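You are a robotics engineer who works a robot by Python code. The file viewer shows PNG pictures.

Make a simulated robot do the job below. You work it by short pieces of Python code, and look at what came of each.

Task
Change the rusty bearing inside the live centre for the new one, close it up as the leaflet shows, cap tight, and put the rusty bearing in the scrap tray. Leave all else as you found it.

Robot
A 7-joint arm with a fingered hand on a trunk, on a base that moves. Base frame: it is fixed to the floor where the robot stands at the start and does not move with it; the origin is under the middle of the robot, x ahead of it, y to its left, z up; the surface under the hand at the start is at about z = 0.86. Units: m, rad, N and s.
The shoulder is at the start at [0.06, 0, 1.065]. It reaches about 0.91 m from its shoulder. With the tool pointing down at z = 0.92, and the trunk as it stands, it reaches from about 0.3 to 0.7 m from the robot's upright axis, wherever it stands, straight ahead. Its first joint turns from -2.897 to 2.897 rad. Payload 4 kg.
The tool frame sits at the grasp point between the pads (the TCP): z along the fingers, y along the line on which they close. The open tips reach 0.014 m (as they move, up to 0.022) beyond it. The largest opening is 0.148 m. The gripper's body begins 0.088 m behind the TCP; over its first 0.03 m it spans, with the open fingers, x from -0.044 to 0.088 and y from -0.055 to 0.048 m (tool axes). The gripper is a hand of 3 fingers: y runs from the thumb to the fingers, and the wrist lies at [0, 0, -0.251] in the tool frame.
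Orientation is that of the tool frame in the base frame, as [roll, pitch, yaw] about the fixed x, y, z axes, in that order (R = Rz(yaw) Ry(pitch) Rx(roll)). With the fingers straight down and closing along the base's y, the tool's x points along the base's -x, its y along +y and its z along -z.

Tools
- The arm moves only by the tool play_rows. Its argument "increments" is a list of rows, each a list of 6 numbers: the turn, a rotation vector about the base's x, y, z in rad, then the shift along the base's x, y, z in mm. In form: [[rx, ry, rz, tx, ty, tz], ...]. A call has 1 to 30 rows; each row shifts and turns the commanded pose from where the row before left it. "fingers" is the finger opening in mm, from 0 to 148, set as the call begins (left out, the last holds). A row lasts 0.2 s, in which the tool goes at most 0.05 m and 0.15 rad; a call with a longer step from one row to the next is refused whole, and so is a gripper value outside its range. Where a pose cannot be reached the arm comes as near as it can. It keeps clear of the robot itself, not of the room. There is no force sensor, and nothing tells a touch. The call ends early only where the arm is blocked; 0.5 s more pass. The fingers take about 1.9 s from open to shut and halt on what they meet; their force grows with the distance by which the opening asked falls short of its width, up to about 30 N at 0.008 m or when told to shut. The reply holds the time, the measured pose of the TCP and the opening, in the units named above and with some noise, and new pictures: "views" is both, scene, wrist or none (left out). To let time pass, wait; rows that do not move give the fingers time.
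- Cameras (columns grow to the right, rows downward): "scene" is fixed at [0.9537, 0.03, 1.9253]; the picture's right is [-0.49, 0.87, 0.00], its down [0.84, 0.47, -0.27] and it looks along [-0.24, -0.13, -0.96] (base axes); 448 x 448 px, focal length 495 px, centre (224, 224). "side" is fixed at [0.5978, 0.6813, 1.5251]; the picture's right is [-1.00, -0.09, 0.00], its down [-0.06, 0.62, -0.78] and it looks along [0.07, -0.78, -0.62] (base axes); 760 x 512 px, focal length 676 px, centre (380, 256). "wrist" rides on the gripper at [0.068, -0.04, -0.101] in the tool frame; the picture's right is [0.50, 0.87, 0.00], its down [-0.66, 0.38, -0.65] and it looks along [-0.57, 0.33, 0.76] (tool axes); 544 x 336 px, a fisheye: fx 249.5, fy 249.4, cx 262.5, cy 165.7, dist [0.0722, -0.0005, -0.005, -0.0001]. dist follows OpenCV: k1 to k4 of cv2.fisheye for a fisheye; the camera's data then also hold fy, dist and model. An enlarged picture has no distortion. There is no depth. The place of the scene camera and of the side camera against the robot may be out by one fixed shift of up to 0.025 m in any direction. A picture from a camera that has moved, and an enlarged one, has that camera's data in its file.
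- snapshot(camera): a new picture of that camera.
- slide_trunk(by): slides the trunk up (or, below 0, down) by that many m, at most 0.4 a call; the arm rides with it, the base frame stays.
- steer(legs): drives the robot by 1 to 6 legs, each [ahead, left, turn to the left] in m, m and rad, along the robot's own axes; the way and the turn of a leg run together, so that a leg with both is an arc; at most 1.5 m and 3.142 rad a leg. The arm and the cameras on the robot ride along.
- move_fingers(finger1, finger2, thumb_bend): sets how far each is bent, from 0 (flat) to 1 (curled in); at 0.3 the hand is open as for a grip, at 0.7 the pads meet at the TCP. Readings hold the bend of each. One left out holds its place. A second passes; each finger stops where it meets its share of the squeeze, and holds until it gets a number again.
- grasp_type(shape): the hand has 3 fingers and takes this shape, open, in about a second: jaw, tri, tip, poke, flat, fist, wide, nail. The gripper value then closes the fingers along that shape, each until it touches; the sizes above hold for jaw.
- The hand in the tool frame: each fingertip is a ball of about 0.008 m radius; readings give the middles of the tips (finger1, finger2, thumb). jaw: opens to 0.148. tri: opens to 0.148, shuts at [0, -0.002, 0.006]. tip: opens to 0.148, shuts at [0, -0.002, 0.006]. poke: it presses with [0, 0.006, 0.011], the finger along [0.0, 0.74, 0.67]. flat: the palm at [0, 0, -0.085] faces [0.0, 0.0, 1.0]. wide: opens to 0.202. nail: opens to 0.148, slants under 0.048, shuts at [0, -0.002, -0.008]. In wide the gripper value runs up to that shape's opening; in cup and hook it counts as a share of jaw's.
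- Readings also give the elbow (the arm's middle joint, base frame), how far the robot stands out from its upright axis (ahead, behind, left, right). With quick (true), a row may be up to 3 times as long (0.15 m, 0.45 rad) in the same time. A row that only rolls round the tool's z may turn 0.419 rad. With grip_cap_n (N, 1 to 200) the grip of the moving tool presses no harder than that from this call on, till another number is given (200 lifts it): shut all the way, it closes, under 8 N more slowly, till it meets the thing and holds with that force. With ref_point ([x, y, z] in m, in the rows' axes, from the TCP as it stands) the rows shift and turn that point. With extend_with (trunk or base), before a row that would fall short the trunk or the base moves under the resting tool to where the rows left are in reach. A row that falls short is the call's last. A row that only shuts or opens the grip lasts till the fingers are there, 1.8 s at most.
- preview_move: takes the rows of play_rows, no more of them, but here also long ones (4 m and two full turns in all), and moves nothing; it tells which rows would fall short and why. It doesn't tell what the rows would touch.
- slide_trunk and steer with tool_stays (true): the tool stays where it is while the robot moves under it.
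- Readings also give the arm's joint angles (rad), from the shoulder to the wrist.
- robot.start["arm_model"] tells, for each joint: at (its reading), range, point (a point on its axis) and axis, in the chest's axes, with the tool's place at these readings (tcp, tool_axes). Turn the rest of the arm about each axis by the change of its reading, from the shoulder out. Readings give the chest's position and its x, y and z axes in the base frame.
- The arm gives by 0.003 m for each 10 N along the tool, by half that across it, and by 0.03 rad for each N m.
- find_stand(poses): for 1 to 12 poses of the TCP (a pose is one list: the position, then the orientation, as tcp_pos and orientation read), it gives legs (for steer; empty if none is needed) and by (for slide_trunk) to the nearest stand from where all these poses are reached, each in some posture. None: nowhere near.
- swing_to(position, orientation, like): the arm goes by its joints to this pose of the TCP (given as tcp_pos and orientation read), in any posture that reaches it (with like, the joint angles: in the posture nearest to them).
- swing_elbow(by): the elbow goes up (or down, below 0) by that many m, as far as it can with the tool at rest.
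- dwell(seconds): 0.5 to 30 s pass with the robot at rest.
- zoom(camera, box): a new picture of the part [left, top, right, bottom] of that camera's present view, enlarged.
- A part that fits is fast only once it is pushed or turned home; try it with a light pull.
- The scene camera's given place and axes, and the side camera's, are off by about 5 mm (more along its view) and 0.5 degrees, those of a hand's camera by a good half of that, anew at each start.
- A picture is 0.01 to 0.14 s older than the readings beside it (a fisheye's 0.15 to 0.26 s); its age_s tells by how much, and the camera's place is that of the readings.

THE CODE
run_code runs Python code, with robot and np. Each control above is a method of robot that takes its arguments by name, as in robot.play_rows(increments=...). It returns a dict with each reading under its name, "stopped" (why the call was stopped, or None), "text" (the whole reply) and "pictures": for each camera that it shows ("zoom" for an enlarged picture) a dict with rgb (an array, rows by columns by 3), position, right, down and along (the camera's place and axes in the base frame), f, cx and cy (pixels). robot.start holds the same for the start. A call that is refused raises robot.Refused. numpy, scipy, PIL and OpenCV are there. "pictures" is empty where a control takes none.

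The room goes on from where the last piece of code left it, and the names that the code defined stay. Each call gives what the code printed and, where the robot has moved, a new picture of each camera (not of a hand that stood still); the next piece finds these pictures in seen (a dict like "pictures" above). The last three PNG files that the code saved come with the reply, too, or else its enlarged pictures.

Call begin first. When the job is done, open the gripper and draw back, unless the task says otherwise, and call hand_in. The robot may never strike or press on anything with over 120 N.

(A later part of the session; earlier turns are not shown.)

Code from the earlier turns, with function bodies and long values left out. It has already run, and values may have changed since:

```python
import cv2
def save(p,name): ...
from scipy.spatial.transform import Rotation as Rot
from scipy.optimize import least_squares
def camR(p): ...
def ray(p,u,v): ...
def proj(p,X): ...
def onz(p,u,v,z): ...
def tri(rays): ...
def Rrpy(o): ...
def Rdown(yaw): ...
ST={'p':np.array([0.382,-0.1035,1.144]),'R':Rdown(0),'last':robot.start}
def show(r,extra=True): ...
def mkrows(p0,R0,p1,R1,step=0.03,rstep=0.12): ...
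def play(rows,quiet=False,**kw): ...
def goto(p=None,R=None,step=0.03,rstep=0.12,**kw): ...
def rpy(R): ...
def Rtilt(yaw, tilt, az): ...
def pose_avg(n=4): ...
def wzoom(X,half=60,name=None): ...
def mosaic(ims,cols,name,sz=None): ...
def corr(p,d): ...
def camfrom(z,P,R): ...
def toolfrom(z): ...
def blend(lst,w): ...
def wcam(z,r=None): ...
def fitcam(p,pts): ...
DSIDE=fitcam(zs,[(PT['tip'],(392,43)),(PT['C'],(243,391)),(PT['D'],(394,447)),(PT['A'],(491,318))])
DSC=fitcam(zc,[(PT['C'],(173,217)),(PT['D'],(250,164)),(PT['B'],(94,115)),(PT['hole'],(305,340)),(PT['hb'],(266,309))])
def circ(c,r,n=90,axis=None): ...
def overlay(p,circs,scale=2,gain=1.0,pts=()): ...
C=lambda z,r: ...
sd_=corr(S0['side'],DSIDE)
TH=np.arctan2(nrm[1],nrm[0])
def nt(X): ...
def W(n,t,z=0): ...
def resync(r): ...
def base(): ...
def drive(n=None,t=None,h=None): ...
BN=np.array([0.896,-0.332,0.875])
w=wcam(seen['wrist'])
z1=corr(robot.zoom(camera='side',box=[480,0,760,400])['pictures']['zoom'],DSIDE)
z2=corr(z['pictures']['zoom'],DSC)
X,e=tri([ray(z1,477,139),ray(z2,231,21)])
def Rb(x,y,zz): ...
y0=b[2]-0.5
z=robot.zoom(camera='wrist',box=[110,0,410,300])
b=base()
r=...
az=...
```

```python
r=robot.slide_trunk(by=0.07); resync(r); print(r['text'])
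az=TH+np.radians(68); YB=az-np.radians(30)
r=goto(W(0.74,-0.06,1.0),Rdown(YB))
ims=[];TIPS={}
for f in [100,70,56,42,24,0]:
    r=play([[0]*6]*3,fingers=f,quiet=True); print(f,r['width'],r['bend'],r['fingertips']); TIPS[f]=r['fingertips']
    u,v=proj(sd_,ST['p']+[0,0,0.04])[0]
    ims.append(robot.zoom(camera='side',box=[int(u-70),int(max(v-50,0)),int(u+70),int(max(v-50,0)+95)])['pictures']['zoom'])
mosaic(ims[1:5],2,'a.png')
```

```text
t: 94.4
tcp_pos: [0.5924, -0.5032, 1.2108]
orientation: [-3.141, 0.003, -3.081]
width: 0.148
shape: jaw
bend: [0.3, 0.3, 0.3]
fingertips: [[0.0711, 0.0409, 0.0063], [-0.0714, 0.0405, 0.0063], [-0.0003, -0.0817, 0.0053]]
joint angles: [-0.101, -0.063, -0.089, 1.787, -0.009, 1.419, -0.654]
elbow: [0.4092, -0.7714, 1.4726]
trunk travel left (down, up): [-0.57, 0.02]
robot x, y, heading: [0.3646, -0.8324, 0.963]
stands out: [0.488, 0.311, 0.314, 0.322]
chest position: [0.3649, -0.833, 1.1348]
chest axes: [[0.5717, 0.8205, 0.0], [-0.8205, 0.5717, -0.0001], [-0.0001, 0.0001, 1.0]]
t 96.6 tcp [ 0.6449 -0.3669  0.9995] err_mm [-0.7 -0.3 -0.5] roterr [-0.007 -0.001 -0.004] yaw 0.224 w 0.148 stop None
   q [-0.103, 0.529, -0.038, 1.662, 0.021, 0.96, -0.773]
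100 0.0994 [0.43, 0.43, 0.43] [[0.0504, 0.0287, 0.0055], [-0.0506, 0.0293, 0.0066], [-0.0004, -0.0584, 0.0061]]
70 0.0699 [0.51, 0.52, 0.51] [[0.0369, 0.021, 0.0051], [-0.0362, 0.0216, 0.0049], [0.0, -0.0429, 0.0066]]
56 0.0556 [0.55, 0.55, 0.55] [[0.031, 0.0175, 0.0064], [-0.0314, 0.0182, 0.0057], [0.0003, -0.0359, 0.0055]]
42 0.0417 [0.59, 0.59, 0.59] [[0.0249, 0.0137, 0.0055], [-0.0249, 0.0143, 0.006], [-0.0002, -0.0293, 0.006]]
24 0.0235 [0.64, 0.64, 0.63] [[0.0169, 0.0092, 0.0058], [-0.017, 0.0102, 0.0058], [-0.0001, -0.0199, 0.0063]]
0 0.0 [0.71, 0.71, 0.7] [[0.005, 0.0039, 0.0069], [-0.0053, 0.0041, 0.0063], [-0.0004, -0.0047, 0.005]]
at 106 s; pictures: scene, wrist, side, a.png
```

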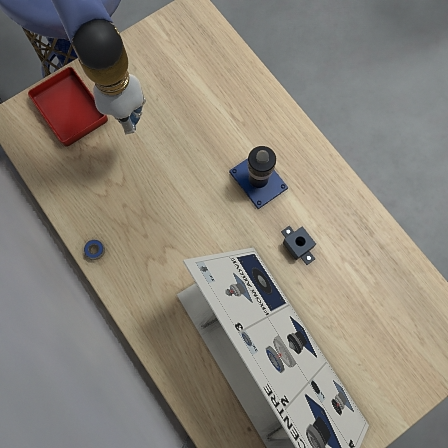

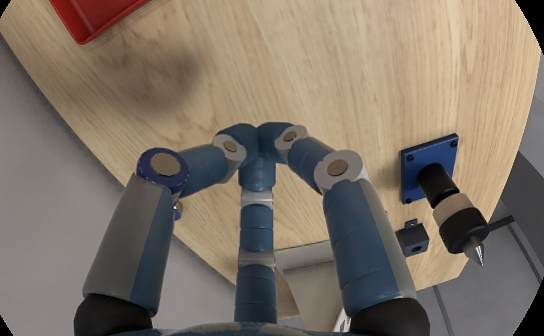

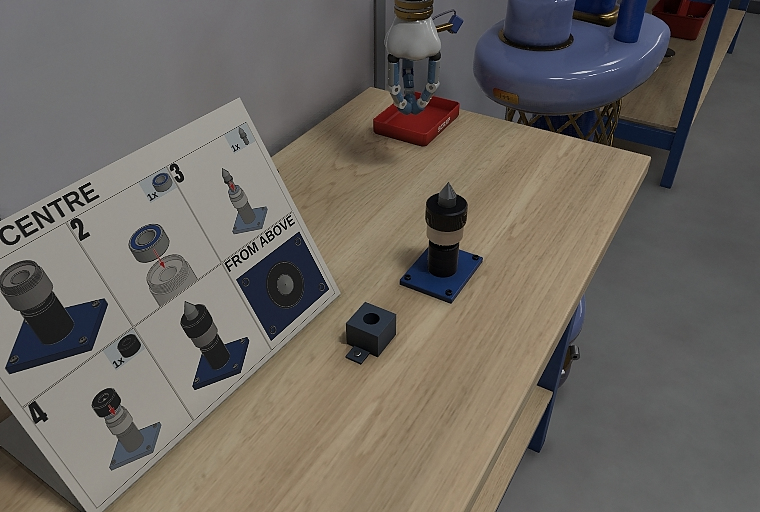

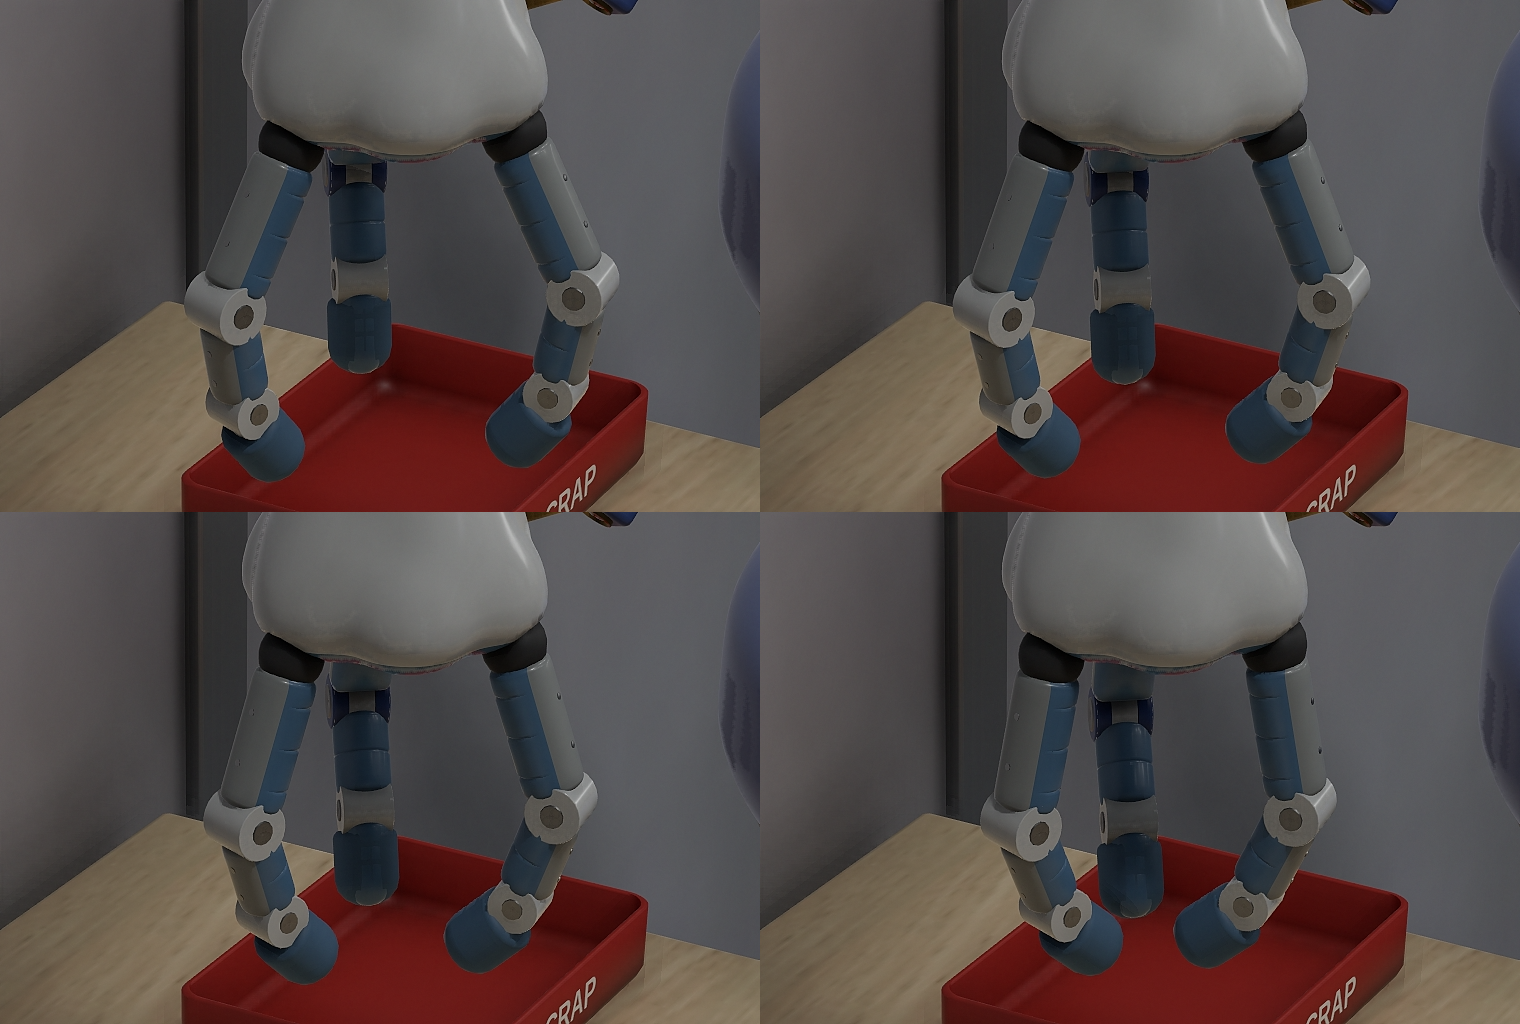

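```python
RBn=Rtilt(YB,np.radians(4),az)
r=goto(W(0.84,0.0,0.97),RBn,fingers=72)
za=wcam(wzoom([BN[0],BN[1],0.87],40))
print(robot.preview_move(increments=mkrows(ST['p'],ST['R'],[BN[0],BN[1],0.92],RBn))['text'])
r=goto([BN[0],BN[1],0.92],RBn); print(r['text'])
zb=wcam(wzoom([BN[0],BN[1],0.87],55))
cs=[([BN[0],BN[1],0.876],0.021),([BN[0],BN[1],0.86],0.021)]
save(overlay(za,cs,2),'a.png'); save(overlay(zb,cs,2),'b.png')
```

```text
t 107.4 tcp [ 0.7615 -0.3552  0.9709] err_mm [-0.1 -0.9  0.9] roterr [-0.006  0.003 -0.003] yaw 0.224 w 0.0707 stop None
   q [0.061, 0.733, -0.047, 1.4, 0.026, 0.948, -0.942]
every row is in reach
fingertips at the last pose, as now bent (base frame): [[0.854, -0.319, 0.912], [0.928, -0.303, 0.917], [0.906, -0.375, 0.912]]
t 108.9 tcp [ 0.8962 -0.3326  0.9197] err_mm [ 0.2 -0.6 -0.3] roterr [-0.006  0.003 -0.003] yaw 0.224 w 0.0707 stop None
   q [0.218, 1.257, -0.033, 0.534, 0.031, 1.288, -1.068]
t: 108.9
tcp_pos: [0.8962, -0.3326, 0.9197]
orientation: [3.112, 0.056, -2.918]
width: 0.0707
shape: jaw
bend: [0.51, 0.51, 0.51]
fingertips: [[0.0382, 0.0224, 0.0059], [-0.0383, 0.0218, 0.0057], [-0.0001, -0.0438, 0.0057]]
joint angles: [0.218, 1.257, -0.033, 0.534, 0.031, 1.288, -1.068]
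elbow: [0.6407, -0.56, 1.2053]
joints allow a turn about the tool's z of: [4.189, -2.094]
trunk travel left (down, up): [-0.57, 0.02]
robot x, y, heading: [0.3646, -0.8324, 0.963]
stands out: [0.787, 0.311, 0.314, 0.322]
chest position: [0.3648, -0.833, 1.1347]
chest axes: [[0.5716, 0.8205, 0.0], [-0.8205, 0.5716, -0.0001], [-0.0001, 0.0001, 1.0]]
at 109 s; pictures: scene, wrist, side, a.png, b.png
```

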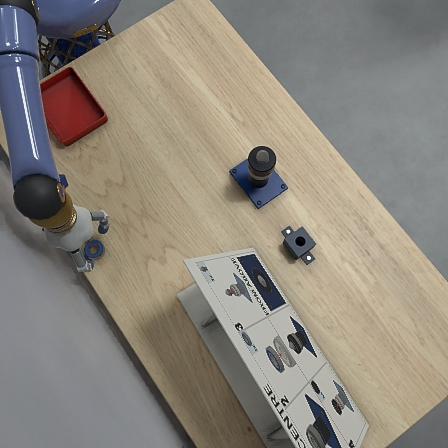

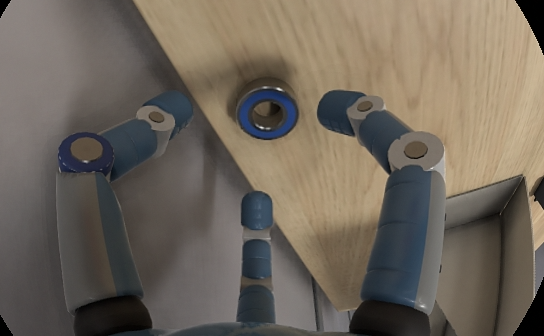

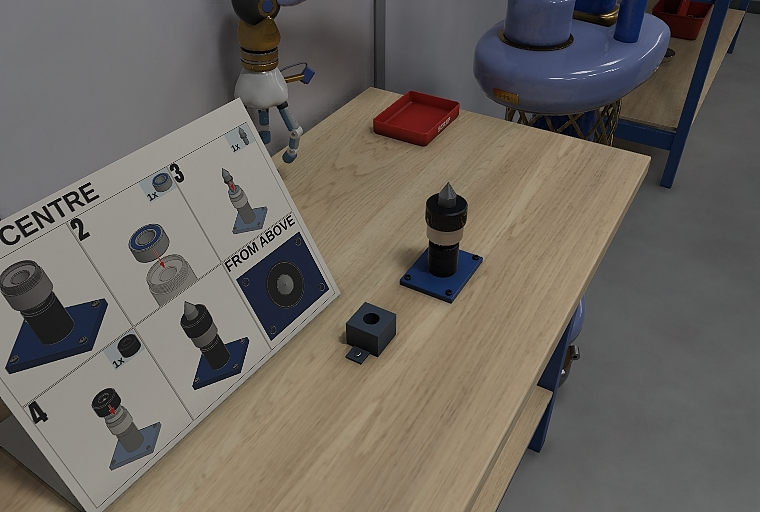

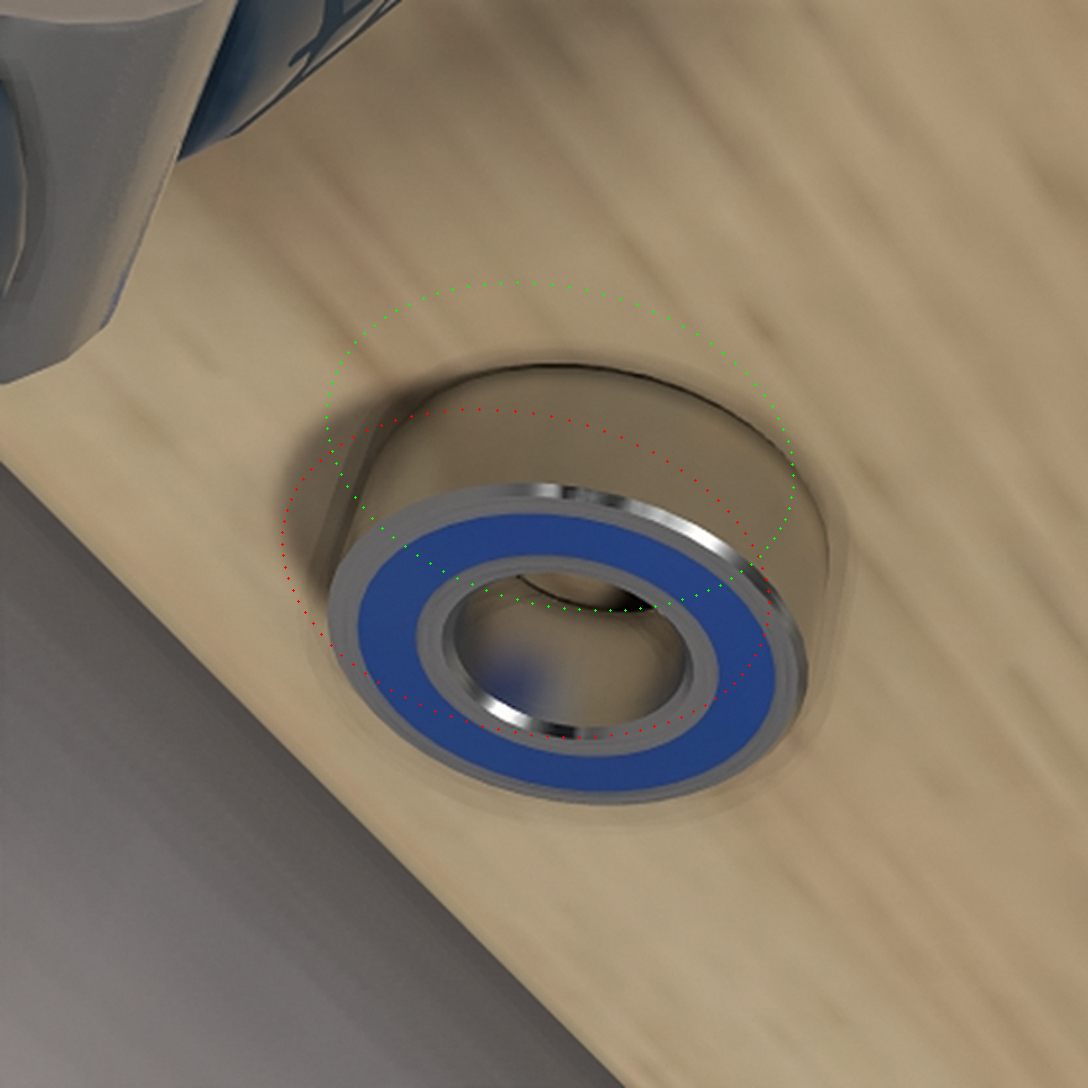

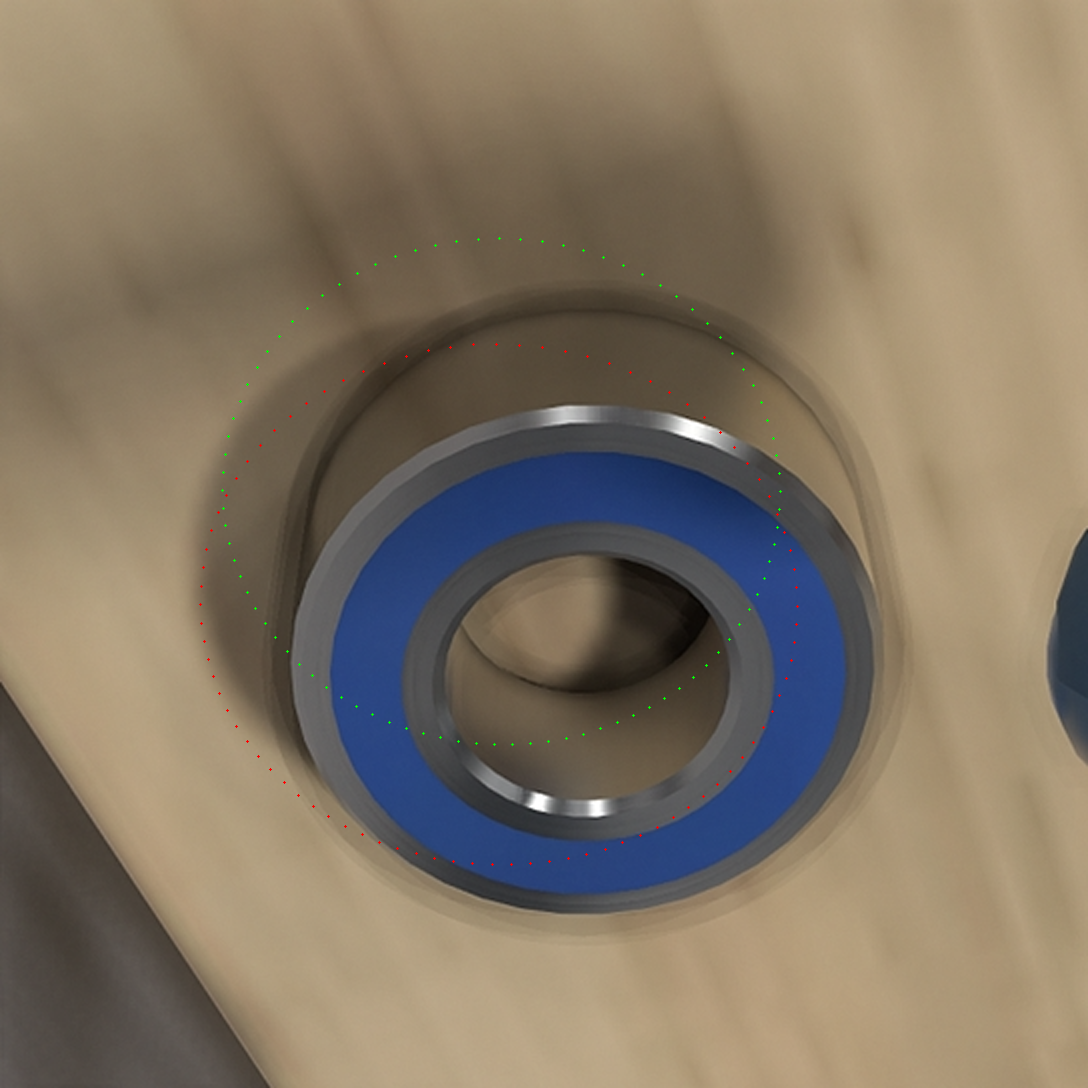

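```python
def bluering(p):
    im=cv2.GaussianBlur(p['rgb'].astype(np.float32),(0,0),0.8)
    m=((im[...,2]>1.45*im[...,0]+4)&(im[...,2]>1.32*im[...,1])).astype(np.uint8)
    m=cv2.morphologyEx(m,cv2.MORPH_OPEN,np.ones((3,3)))
    cs,h=cv2.findContours(m,cv2.RETR_CCOMP,cv2.CHAIN_APPROX_NONE)
    ins=[i for i in range(len(cs)) if h[0][i][3]>=0]
    i=max(ins,key=lambda i:cv2.contourArea(cs[i]))
    return cs[h[0][i][3]][:,0].astype(float),cs[i][:,0].astype(float)
def planepts(p,uv,c,nv=np.array([0,0,1.])):
    d=np.c_[(uv[:,0]-p['cx'])/p['f'],(uv[:,1]-p['cy'])/p['f'],np.ones(len(uv))]@camR(p)
    o=np.array(p['position']); s=((c-o)@nv)/(d@nv)
    return o+d*s[:,None]
def fitring(ps,c0,r0=(0.0182,0.013),fixr=False,tilt=False,fixz=None):
    data=[(p,bluering(p)) for p in ps]
    def res(x):
        nv=np.array([x[5],x[6],1]); nv/=np.linalg.norm(nv)
        o=[(np.linalg.norm(planepts(p,uv[::3],x[:3],nv)-x[:3],axis=1)-x[3+k])*1e3 for p,d in data for k,uv in enumerate(d)]
        pr=np.r_[(x[3:5]-r0)*(1e6 if fixr else 0),x[5:7]*(0 if tilt else 1e4),0 if fixz is None else (x[2]-fixz)*1e6]
        return np.r_[np.concatenate(o),pr]
    s=least_squares(res,np.r_[c0,r0,0,0],x_scale=0.001,loss='soft_l1',f_scale=0.15)
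    return s.x,np.sqrt(np.mean(s.fun[:-5]**2))
x,e=fitring([za,zb],BN); print(x,e)
c=x[:3]
cs=[(c,x[3]),(c,x[4]),(c-[0,0,0.001],0.02),([c[0],c[1],0.861],0.02),(c-[0,0,0.001],0.01)]
save(overlay(za,cs,2),'a.png'); save(overlay(zb,cs,2),'b.png')
```

```text
[ 0.8904 -0.329   0.8869  0.0173  0.0126 -0.     -0.    ] 0.2030667053589667
at 109 s; pictures: a.png, b.png
```

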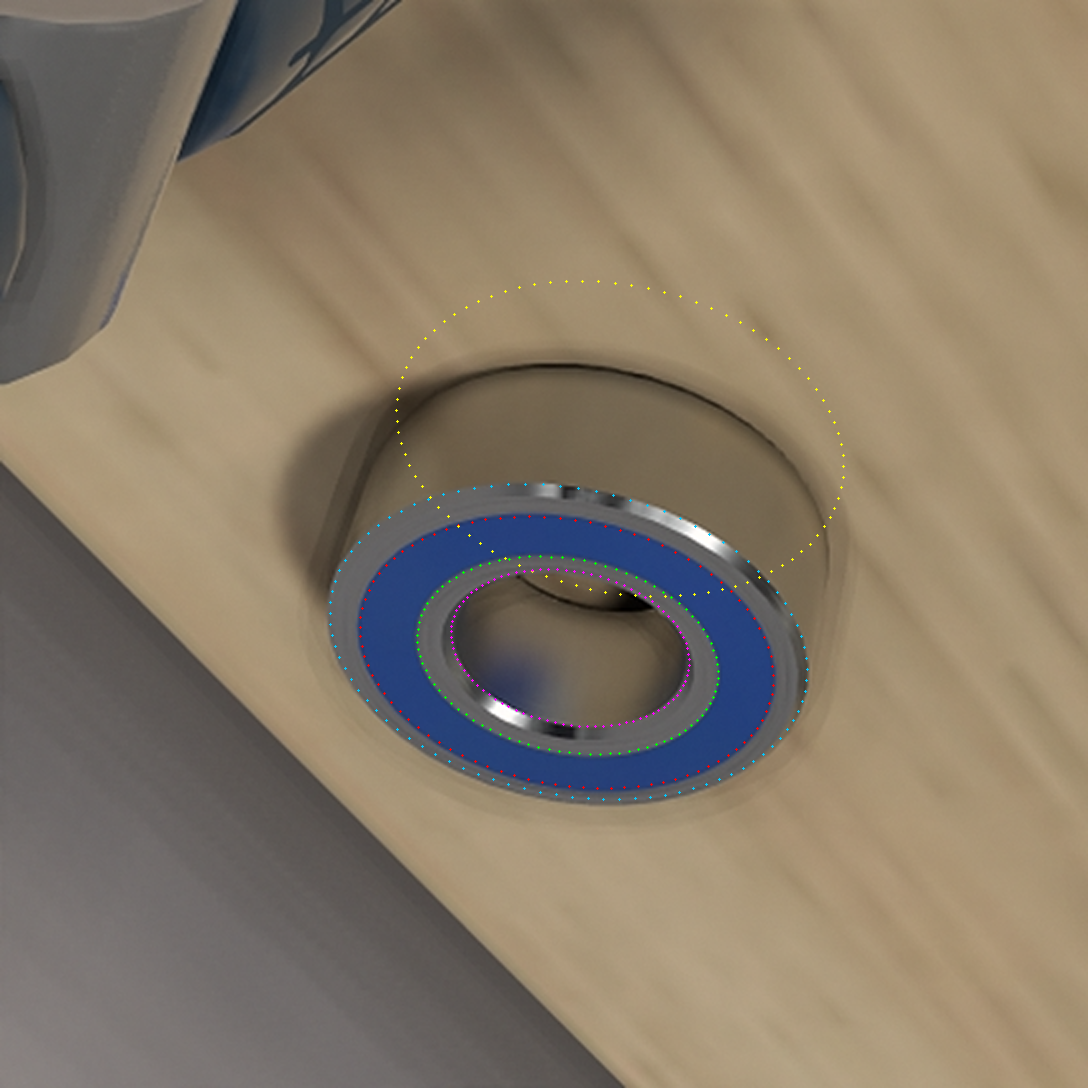

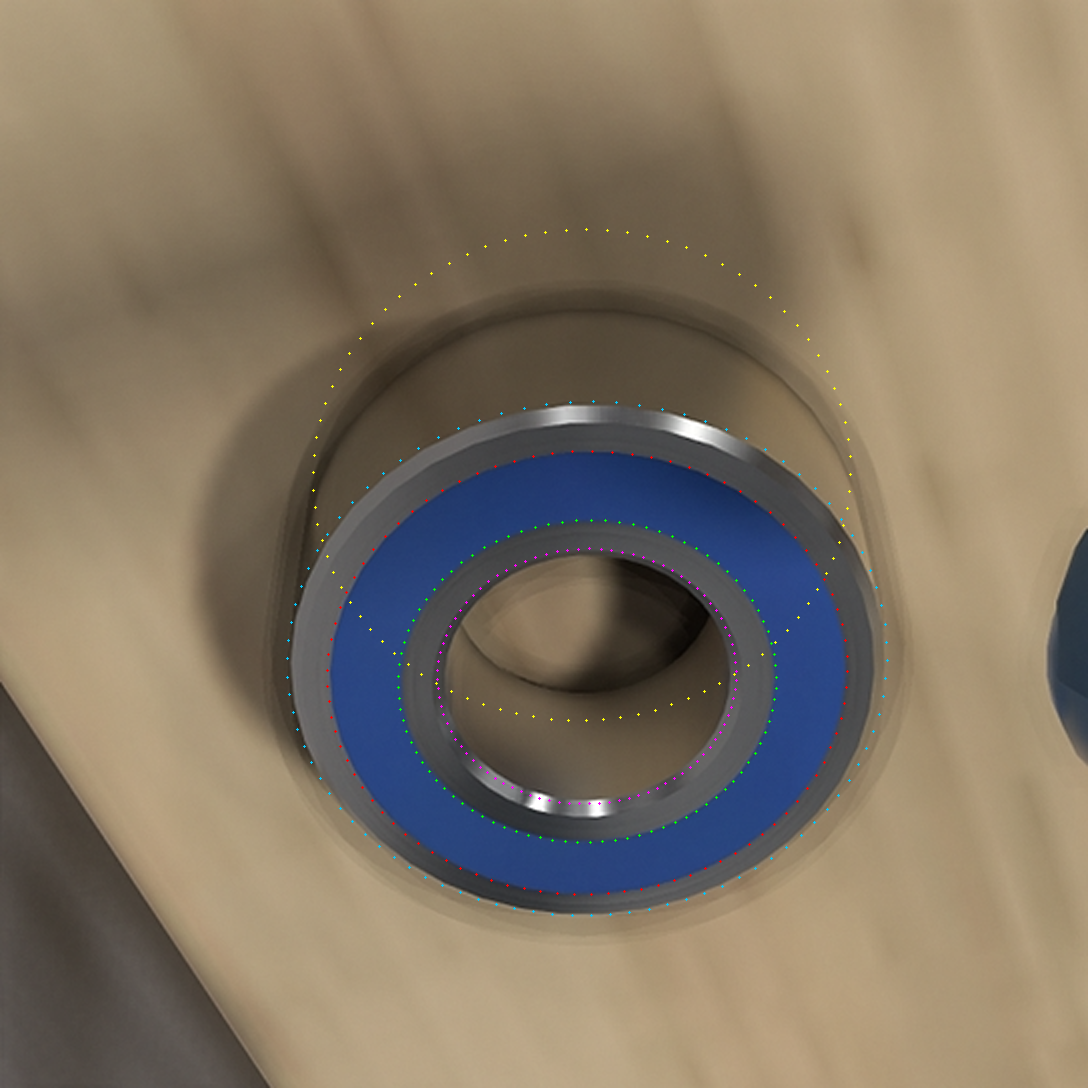

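```python
def fitring(ps,c0,r0=(0.0182,0.013),fixr=False,tilt=False,fixz=None):
    data=[(p,bluering(p)) for p in ps]
    def res(x):
        nv=np.array([x[5],x[6],1]); nv/=np.linalg.norm(nv)
        o=[(np.linalg.norm(planepts(p,uv[::3],x[:3],nv)-x[:3],axis=1)-x[3+k])*1e3*0.15/np.linalg.norm(x[:3]-p['position']) for p,d in data for k,uv in enumerate(d)]
        pr=np.r_[(x[3:5]-r0)*(1e7 if fixr else 0),x[5:7]*(0 if tilt else 1e5),0 if fixz is None else (x[2]-fixz)*1e7]
        return np.r_[np.concatenate(o),pr]
    s=least_squares(res,np.r_[c0,r0,0,0],x_scale=0.001)
    return s.x,np.sqrt(np.mean(s.fun[:-5]**2))
for p in (za,zb): print(fitring([p],BN,fixz=0.876))
r=goto(W(0.90,0.075,0.925),Rtilt(YB-1.25,np.radians(4),az))
zc2=wcam(wzoom([BN[0],BN[1],0.87],50)); save(zc2,'a.png')
print(fitring([zc2],BN,fixz=0.876)); print(fitring([zb,zc2],BN)); print(fitring([za,zb,zc2],BN))
```

```text
(array([ 0.9024, -0.3239,  0.876 ,  0.0186,  0.0136, -0.    , -0.    ]), np.float64(0.04894521365343742))
(array([ 0.8955, -0.3239,  0.876 ,  0.0186,  0.0135, -0.    , -0.    ]), np.float64(0.059192129786643836))
t 111.4 tcp [ 0.8474 -0.3131  0.9265] err_mm [-0.2 -1.4  1.5] roterr [ 0.002 -0.001 -0.004] yaw -1.026 w 0.0707 stop None
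   q [0.066, 1.114, -0.218, 0.822, 0.209, 1.152, 0.18]
(array([ 0.8929, -0.3281,  0.876 ,  0.0185,  0.0136,  0.    , -0.    ]), np.float64(0.053466653066741664))
(array([ 0.8927, -0.3258,  0.879 ,  0.0182,  0.0133, -0.    , -0.    ]), np.float64(1.1806966634467024))
(array([ 0.8923, -0.326 ,  0.8808,  0.0181,  0.0132, -0.    , -0.    ]), np.float64(1.507659965550582))
at 111 s; pictures: scene, wrist, side, a.png
```

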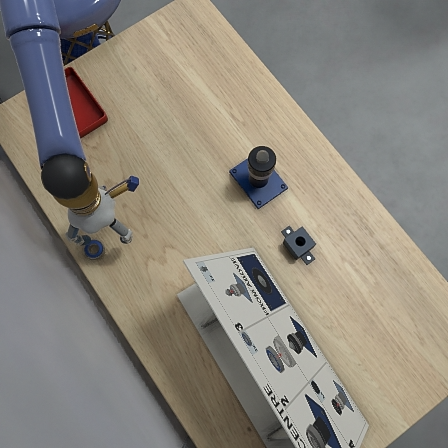

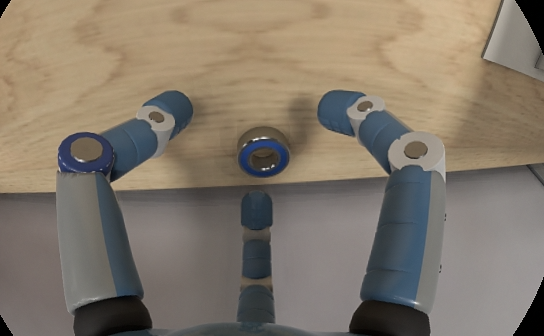

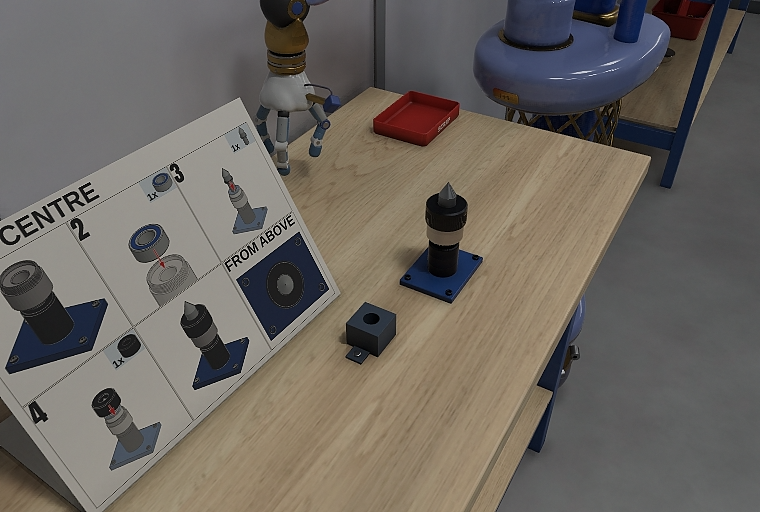

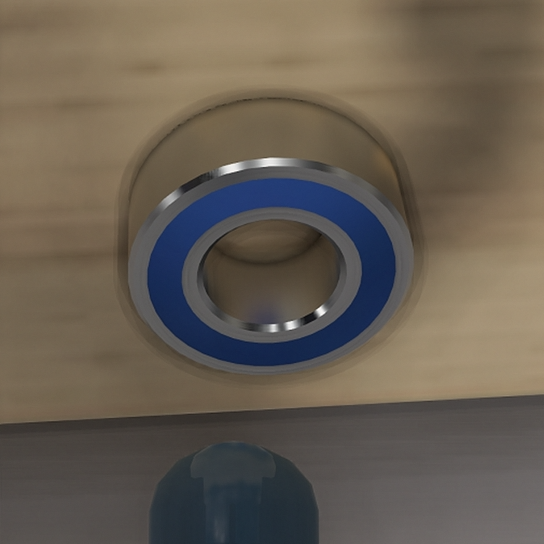

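```python
def rest(n=3):
    r=robot.play_rows(increments=[[0]*6]*n); ST['last']=r; return r
def look(X,half=55,name=None):
    r=rest(); return wcam(wzoom(X,half,name),r)
zc2=look([BN[0],BN[1],0.87],50)
r=goto([BN[0],BN[1],0.915],RBn)
zb=look([BN[0],BN[1],0.87],55)
for p in (zb,zc2): print(fitring([p],BN,fixz=0.876))
x,e=fitring([zb,zc2],BN); print(x,e)
c=x[:3]
cs=[(c,x[3]),(c,x[4]),(c-[0,0,0.001],0.021),([c[0],c[1],0.861],0.021),(c-[0,0,0.001],0.01)]
save(overlay(zc2,cs,2),'a.png')
```

```text
t 114.7 tcp [ 0.8969 -0.3323  0.9164] err_mm [ 0.9 -0.3  1.4] roterr [-0.     0.004 -0.001] yaw 0.226 w 0.0707 stop None
   q [0.225, 1.26, -0.009, 0.539, 0.01, 1.276, -1.066]
(array([ 0.8948, -0.3251,  0.876 ,  0.0186,  0.0135, -0.    , -0.    ]), np.float64(0.053839335130523934))
(array([ 0.8955, -0.3266,  0.876 ,  0.0185,  0.0136, -0.    , -0.    ]), np.float64(0.04855859028018387))
[ 0.8939 -0.326   0.8779  0.0183  0.0133 -0.     -0.    ] 0.06466325873310276
at 115 s; pictures: scene, wrist, side, a.png
```

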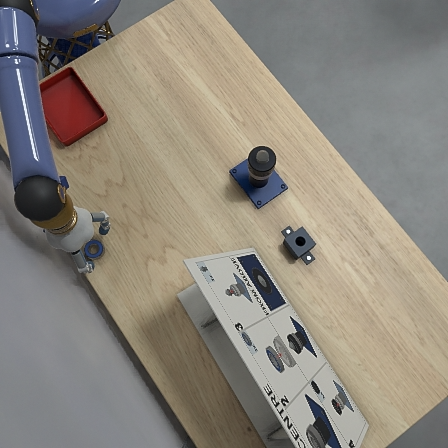

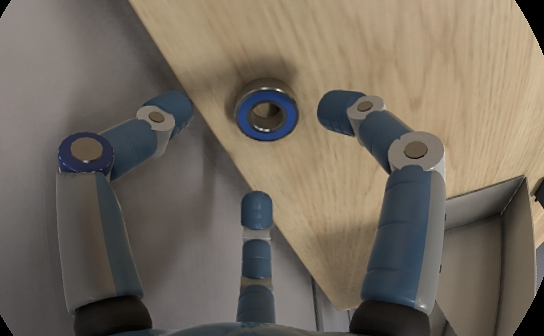

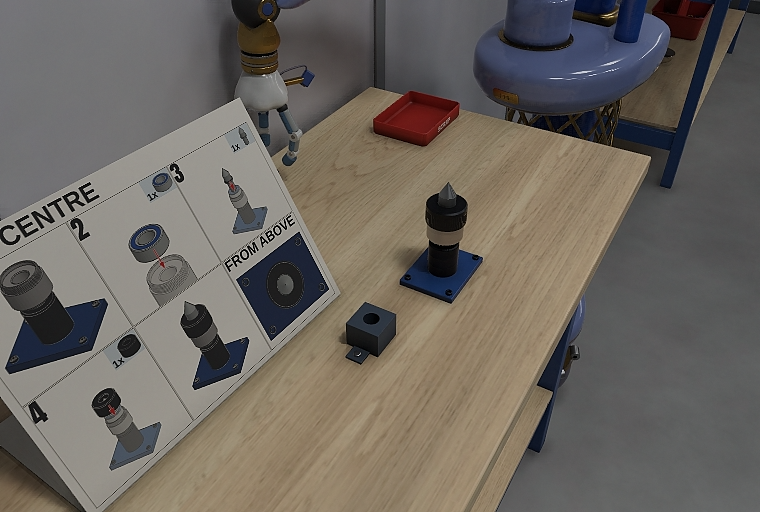

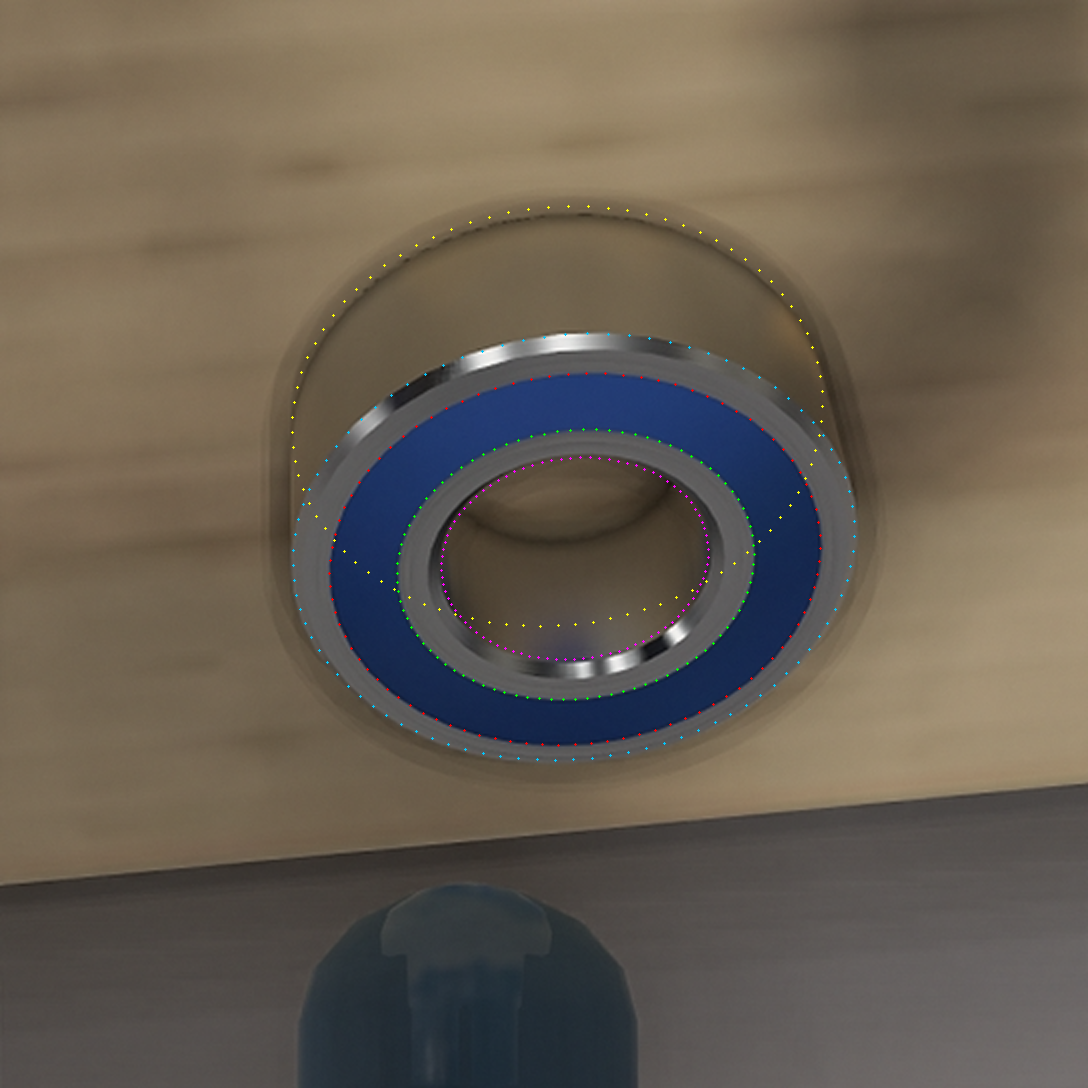

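```python
BN=np.array([0.8943,-0.3258,0.877])
RBn=Rtilt(YB,np.radians(2),az)
print(robot.preview_move(increments=mkrows(ST['p'],ST['R'],BN,RBn))['text'])
r=goto([BN[0],BN[1],0.90],RBn,fingers=60,step=0.01)
r=goto(BN,RBn,step=0.006); r=rest(); show(r)
```

```text
every row is in reach
fingertips at the last pose, as now bent (base frame): [[0.852, -0.313, 0.871], [0.926, -0.296, 0.873], [0.904, -0.369, 0.871]]
t 116.3 tcp [ 0.8926 -0.3276  0.9013] err_mm [-1.7 -1.8  1.3] roterr [ 0.002 -0.    -0.002] yaw 0.226 w 0.058 stop None
   q [0.215, 1.421, -0.038, 0.222, 0.042, 1.463, -1.058]
t 117.8 tcp [ 0.8925 -0.3284  0.8776] err_mm [-1.8 -2.6  0.6] roterr [ 0.004  0.002 -0.001] yaw 0.227 w 0.0587 stop None
   q [0.215, 1.4, -0.026, 0.312, 0.028, 1.393, -1.058]
t 118.6 tcp [ 0.8925 -0.3283  0.8779] err_mm [-1.8 -2.5  0.9] roterr [ 0.003 -0.001 -0.004] yaw 0.224 w 0.0587 stop None
   q [0.215, 1.4, -0.026, 0.312, 0.028, 1.393, -1.058]
at 119 s; pictures: scene, wrist, side
```

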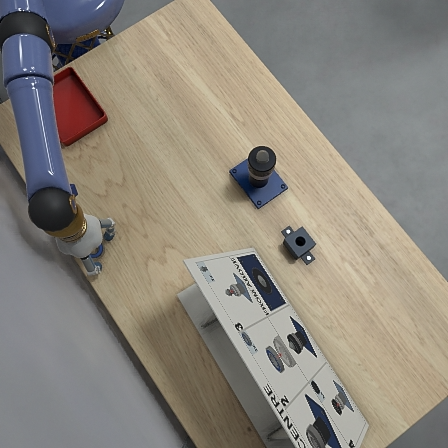

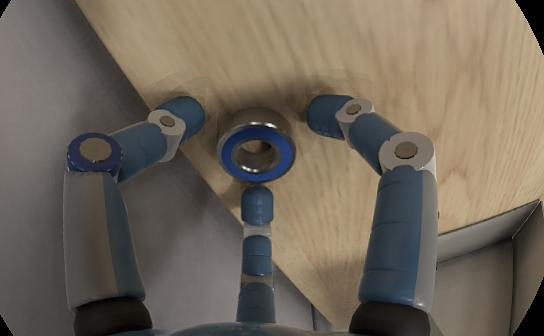

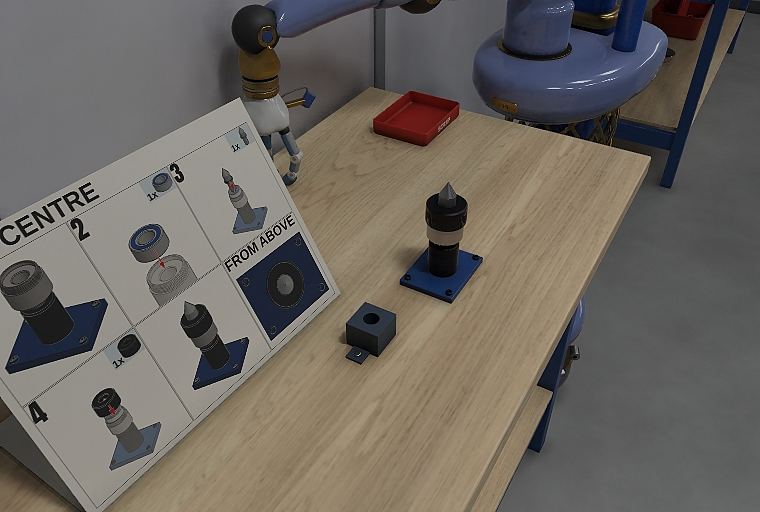

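```python
r=play([[0]*6]*2,fingers=0,grip_cap_n=15); r=rest(); show(r); print(r['fingertips'],r['bend'])
r=goto(ST['p']+np.array([-0.008,-0.008,0.02]),step=0.006); r=rest(); show(r); print(r['fingertips'],r['text'])
zz=look(ST['p'],60,'a.png')
x,e=fitring([zz],ST['p'],r0=(0.0184,0.0134),fixr=True,tilt=True); print(x,e, ST['R'].T@(x[:3]-ST['p']))
```

```text
t 120.2 tcp [ 0.8925 -0.3283  0.8774] err_mm [-1.8 -2.5  0.4] roterr [ 0.003 -0.001 -0.004] yaw 0.224 w 0.0367 stop None
   q [0.215, 1.4, -0.026, 0.312, 0.028, 1.393, -1.058]
t 121.2 tcp [ 0.8925 -0.3283  0.8775] err_mm [-1.8 -2.5  0.5] roterr [ 0.003 -0.001 -0.004] yaw 0.224 w 0.0367 stop None
   q [0.215, 1.4, -0.026, 0.312, 0.028, 1.393, -1.058]
[[0.0221, 0.0134, 0.0055], [-0.0232, 0.0143, 0.0061], [-0.0008, -0.0258, 0.0061]] [0.61, 0.6, 0.6]
t 122.2 tcp [ 0.8858 -0.3344  0.898 ] err_mm [-0.5 -0.6  1. ] roterr [ 0.004 -0.002 -0.004] yaw 0.224 w 0.0367 stop None
   q [0.213, 1.244, -0.026, 0.572, 0.028, 1.286, -1.061]
t 122.9 tcp [ 0.8858 -0.3343  0.8979] err_mm [-0.5 -0.5  0.9] roterr [ 0.004  0.002 -0.003] yaw 0.225 w 0.0367 stop None
   q [0.213, 1.248, -0.026, 0.562, 0.028, 1.293, -1.061]
[[0.0221, 0.0134, 0.0055], [-0.0241, 0.0141, 0.0058], [-0.0008, -0.0258, 0.0061]] t: 122.9
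tcp_pos: [0.8858, -0.3343, 0.8979]
orientation: [3.12, 0.029, -2.917]
width: 0.0367
shape: jaw
bend: [0.61, 0.6, 0.6]
fingertips: [[0.0221, 0.0134, 0.0055], [-0.0241, 0.0141, 0.0058], [-0.0008, -0.0258, 0.0061]]
joint angles: [0.213, 1.248, -0.026, 0.562, 0.028, 1.293, -1.061]
elbow: [0.6435, -0.5572, 1.1899]
joints allow a turn about the tool's z of: [4.189, -2.094]
trunk travel left (down, up): [-0.553, 0.037]
robot x, y, heading: [0.3646, -0.8324, 0.963]
stands out: [0.773, 0.311, 0.314, 0.322]
chest position: [0.3635, -0.8332, 1.1179]
chest axes: [[0.5717, 0.8205, -0.0002], [-0.8205, 0.5717, 0.0], [0.0001, 0.0002, 1.0]]
[ 0.8875 -0.3327  0.8986  0.0184  0.0134 -0.0012 -0.0104] 0.06761236114724857 [-0.0014  0.0008 -0.0015]
at 124 s; pictures: scene, wrist, side, a.png
```

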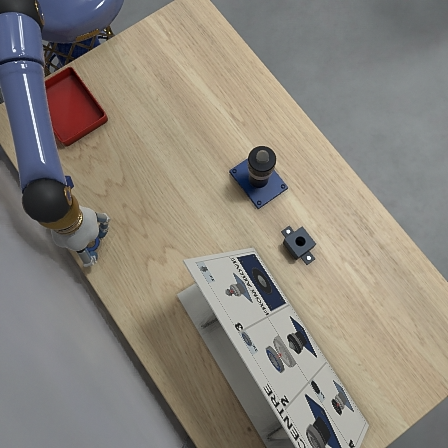

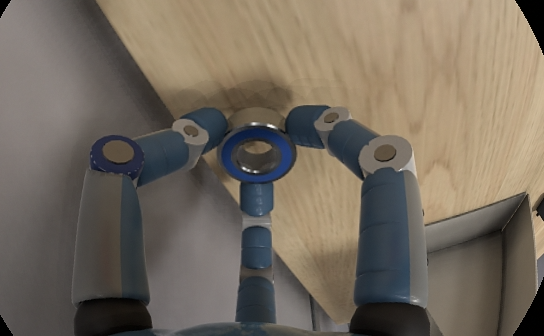

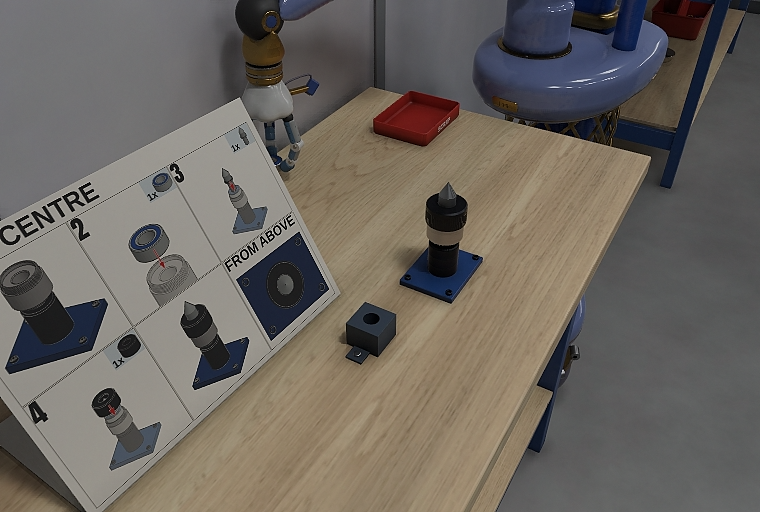

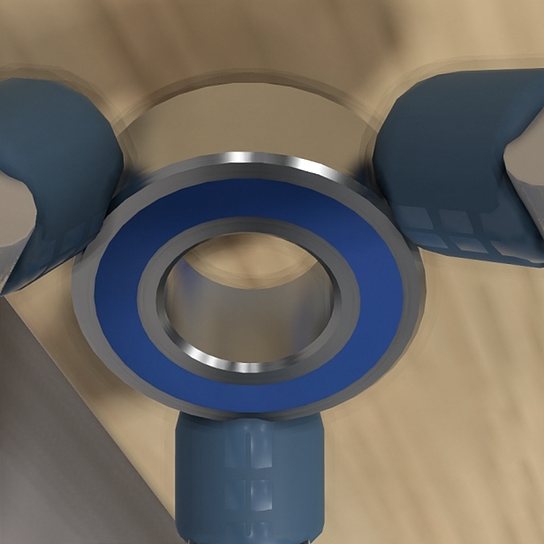

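```python
r=goto(W(0.86,0.03,0.93),step=0.02)
PN=W(0.58,-0.01,0.877)
r=goto([PN[0],PN[1],0.93],step=0.025)
r=goto([PN[0],PN[1],0.885],step=0.012)
r=goto([PN[0],PN[1],0.8762],step=0.003); r=rest(); show(r)
r=play([[0]*6]*3,fingers=62)
r=goto([PN[0],PN[1],0.93],step=0.012)
zz=look(PN,50,'a.png'); print(fitring([zz],PN,fixz=0.877))
```

```text
t 125.0 tcp [ 0.7921 -0.3363  0.9315] err_mm [-0.3 -0.7  1.5] roterr [ 0.005 -0.004 -0.002] yaw 0.226 w 0.0367 stop None
   q [0.094, 0.894, -0.033, 1.182, 0.028, 1.026, -0.962]
t 127.9 tcp [ 0.5198 -0.2557  0.9294] err_mm [-1.9 -2.  -0.6] roterr [-0.001  0.004 -0.003] yaw 0.225 w 0.0367 stop None
   q [-0.405, 0.754, -0.021, 1.478, -0.002, 0.881, -0.443]
t 129.1 tcp [ 0.5202 -0.2556  0.8849] err_mm [-1.5 -1.9 -0.1] roterr [-0.002  0.007 -0.003] yaw 0.225 w 0.0367 stop None
   q [-0.4, 0.833, -0.017, 1.487, -0.003, 0.794, -0.443]
t 129.9 tcp [ 0.5213 -0.2544  0.8773] err_mm [-0.4 -0.7  1.1] roterr [-0.002  0.007 -0.003] yaw 0.225 w 0.0367 stop None
   q [-0.4, 0.85, -0.017, 1.485, -0.003, 0.778, -0.442]
t 130.6 tcp [ 0.5213 -0.2545  0.8775] err_mm [-0.4 -0.8  1.3] roterr [ 0.001  0.006 -0.003] yaw 0.225 w 0.0367 stop None
   q [-0.4, 0.85, -0.017, 1.487, -0.003, 0.778, -0.442]
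t 132.4 tcp [ 0.5212 -0.2543  0.8772] err_mm [-0.5 -0.6  1. ] roterr [ 0.001  0.006 -0.003] yaw 0.225 w 0.0604 stop None
   q [-0.4, 0.85, -0.017, 1.485, -0.003, 0.778, -0.442]
t 133.9 tcp [ 0.5203 -0.2557  0.9301] err_mm [-1.4 -2.   0.1] roterr [ 0.001  0.006 -0.003] yaw 0.225 w 0.0605 stop None
   q [-0.396, 0.754, -0.014, 1.477, -0.007, 0.883, -0.442]
(array([ 0.5216, -0.2531,  0.877 ,  0.0184,  0.0133, -0.    , -0.    ]), np.float64(0.04398332783227552))
at 135 s; pictures: scene, wrist, side, a.png
```

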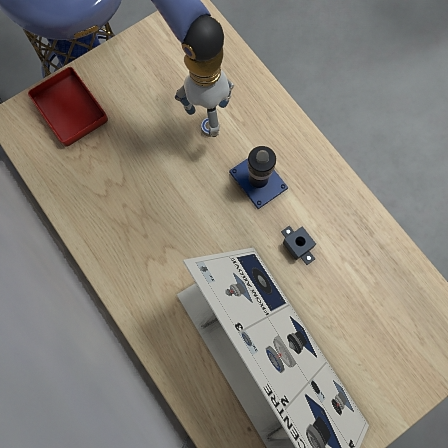

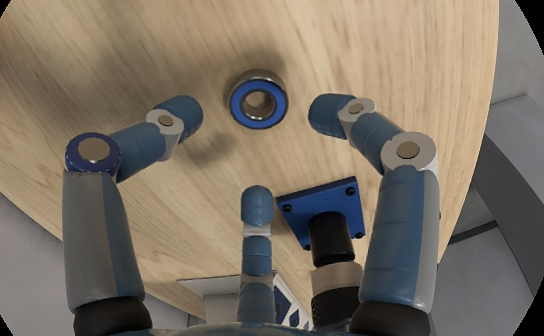

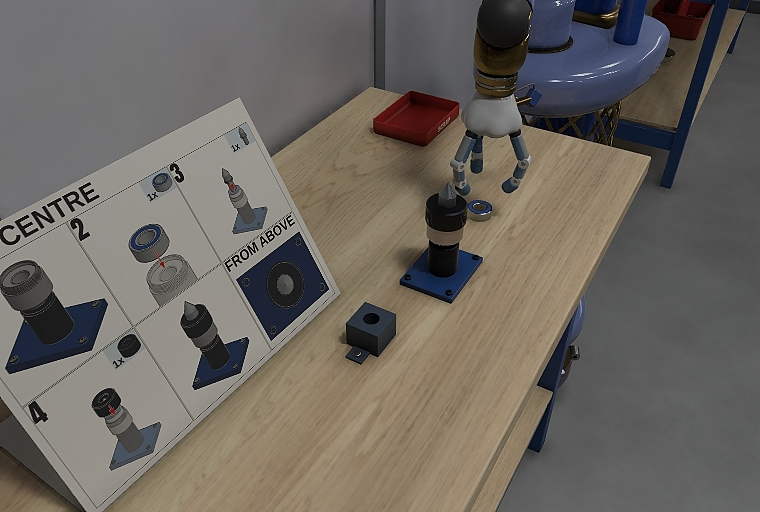

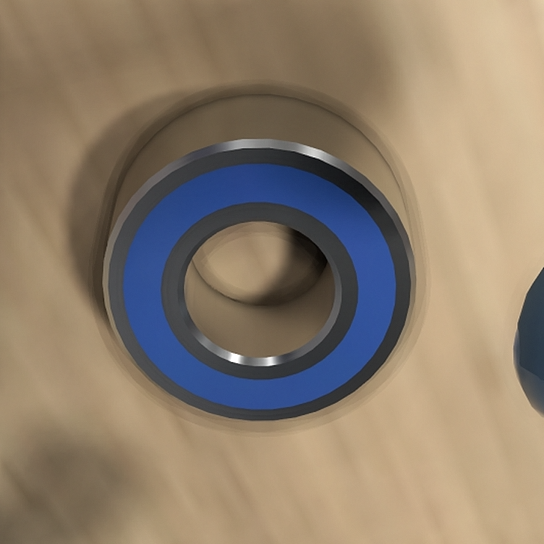

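```python
PN=np.array([0.5216,-0.2531,0.877])
b=base()
r=goto([PN[0],PN[1],1.08],quiet=True); r=goto(Rb(0.40,0,1.16),Rdown(b[2]-0.9))
r=drive(0.60,-0.70)
if not r['stopped']: r=drive(0.5,-0.75)
if not r['stopped']: r=drive(-0.02,-0.75)
if not r['stopped']: r=drive(h=TH)
if not r['stopped']: r=drive(0.0,0.14)
if not r['stopped']: r=drive(0.07,0.14)
print(r['text'])
```

```text
t 138.7 tcp [ 0.5911 -0.5055  1.1604] err_mm [-1.9 -1.5  0.4] roterr [-0.001  0.002 -0.001] yaw 0.062 w 0.0605 stop None
   q [-0.148, -0.054, -0.141, 1.911, -0.007, 1.285, -0.663]
t 140.2 base [ 0.2449 -0.8878  0.962 ] nt [ 0.597 -0.702] h_rel 80.1 stop None tcp [0.4763, -0.5609, 1.1619] [0.471, 0.335, 0.313, 0.273]
t 141.7 base [ 0.1399 -0.8923  0.96  ] nt [ 0.503 -0.75 ] h_rel 80.0 stop None tcp [0.3698, -0.5663, 1.1606] [0.471, 0.32, 0.313, 0.306]
t 146.0 base [-0.3345 -0.6685  0.967 ] nt [-0.021 -0.747] h_rel 80.4 stop None tcp [-0.1093, -0.3437, 1.1614] [0.471, 0.322, 0.319, 0.282]
t 149.7 base [-0.3342 -0.6794 -0.431 ] nt [-0.016 -0.757] h_rel 0.3 stop None tcp [0.0269, -0.8364, 1.1609] [0.471, 0.342, 0.314, 0.304]
t 155.7 base [ 0.0579  0.1433 -0.429 ] nt [-0.008  0.154] h_rel 0.4 stop None tcp [0.4227, -0.019, 1.161] [0.471, 0.344, 0.315, 0.304]
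t 157.0 base [ 0.1237  0.0964 -0.424 ] nt [0.071 0.14 ] h_rel 0.7 stop None tcp [0.4859, -0.0694, 1.1622] [0.47, 0.329, 0.314, 0.303]
t: 157.0
tcp_pos: [0.4859, -0.0694, 1.1622]
orientation: [-3.138, 0.0, 1.812]
width: 0.0605
shape: jaw
bend: [0.53, 0.53, 0.54]
fingertips: [[0.0336, 0.0188, 0.0061], [-0.0317, 0.0194, 0.0059], [-0.0005, -0.0397, 0.0056]]
joint angles: [-0.148, -0.052, -0.141, 1.909, -0.009, 1.288, -0.663]
elbow: [0.1924, 0.0651, 1.4667]
trunk travel left (down, up): [-0.566, 0.024]
robot x, y, heading: [0.1237, 0.0964, -0.424]
stands out: [0.47, 0.329, 0.314, 0.303]
chest position: [0.1237, 0.0987, 1.1319]
chest axes: [[0.9087, -0.4174, 0.0007], [0.4174, 0.9087, -0.0001], [-0.0006, 0.0004, 1.0]]
at 157 s; pictures: scene, wrist, side
```

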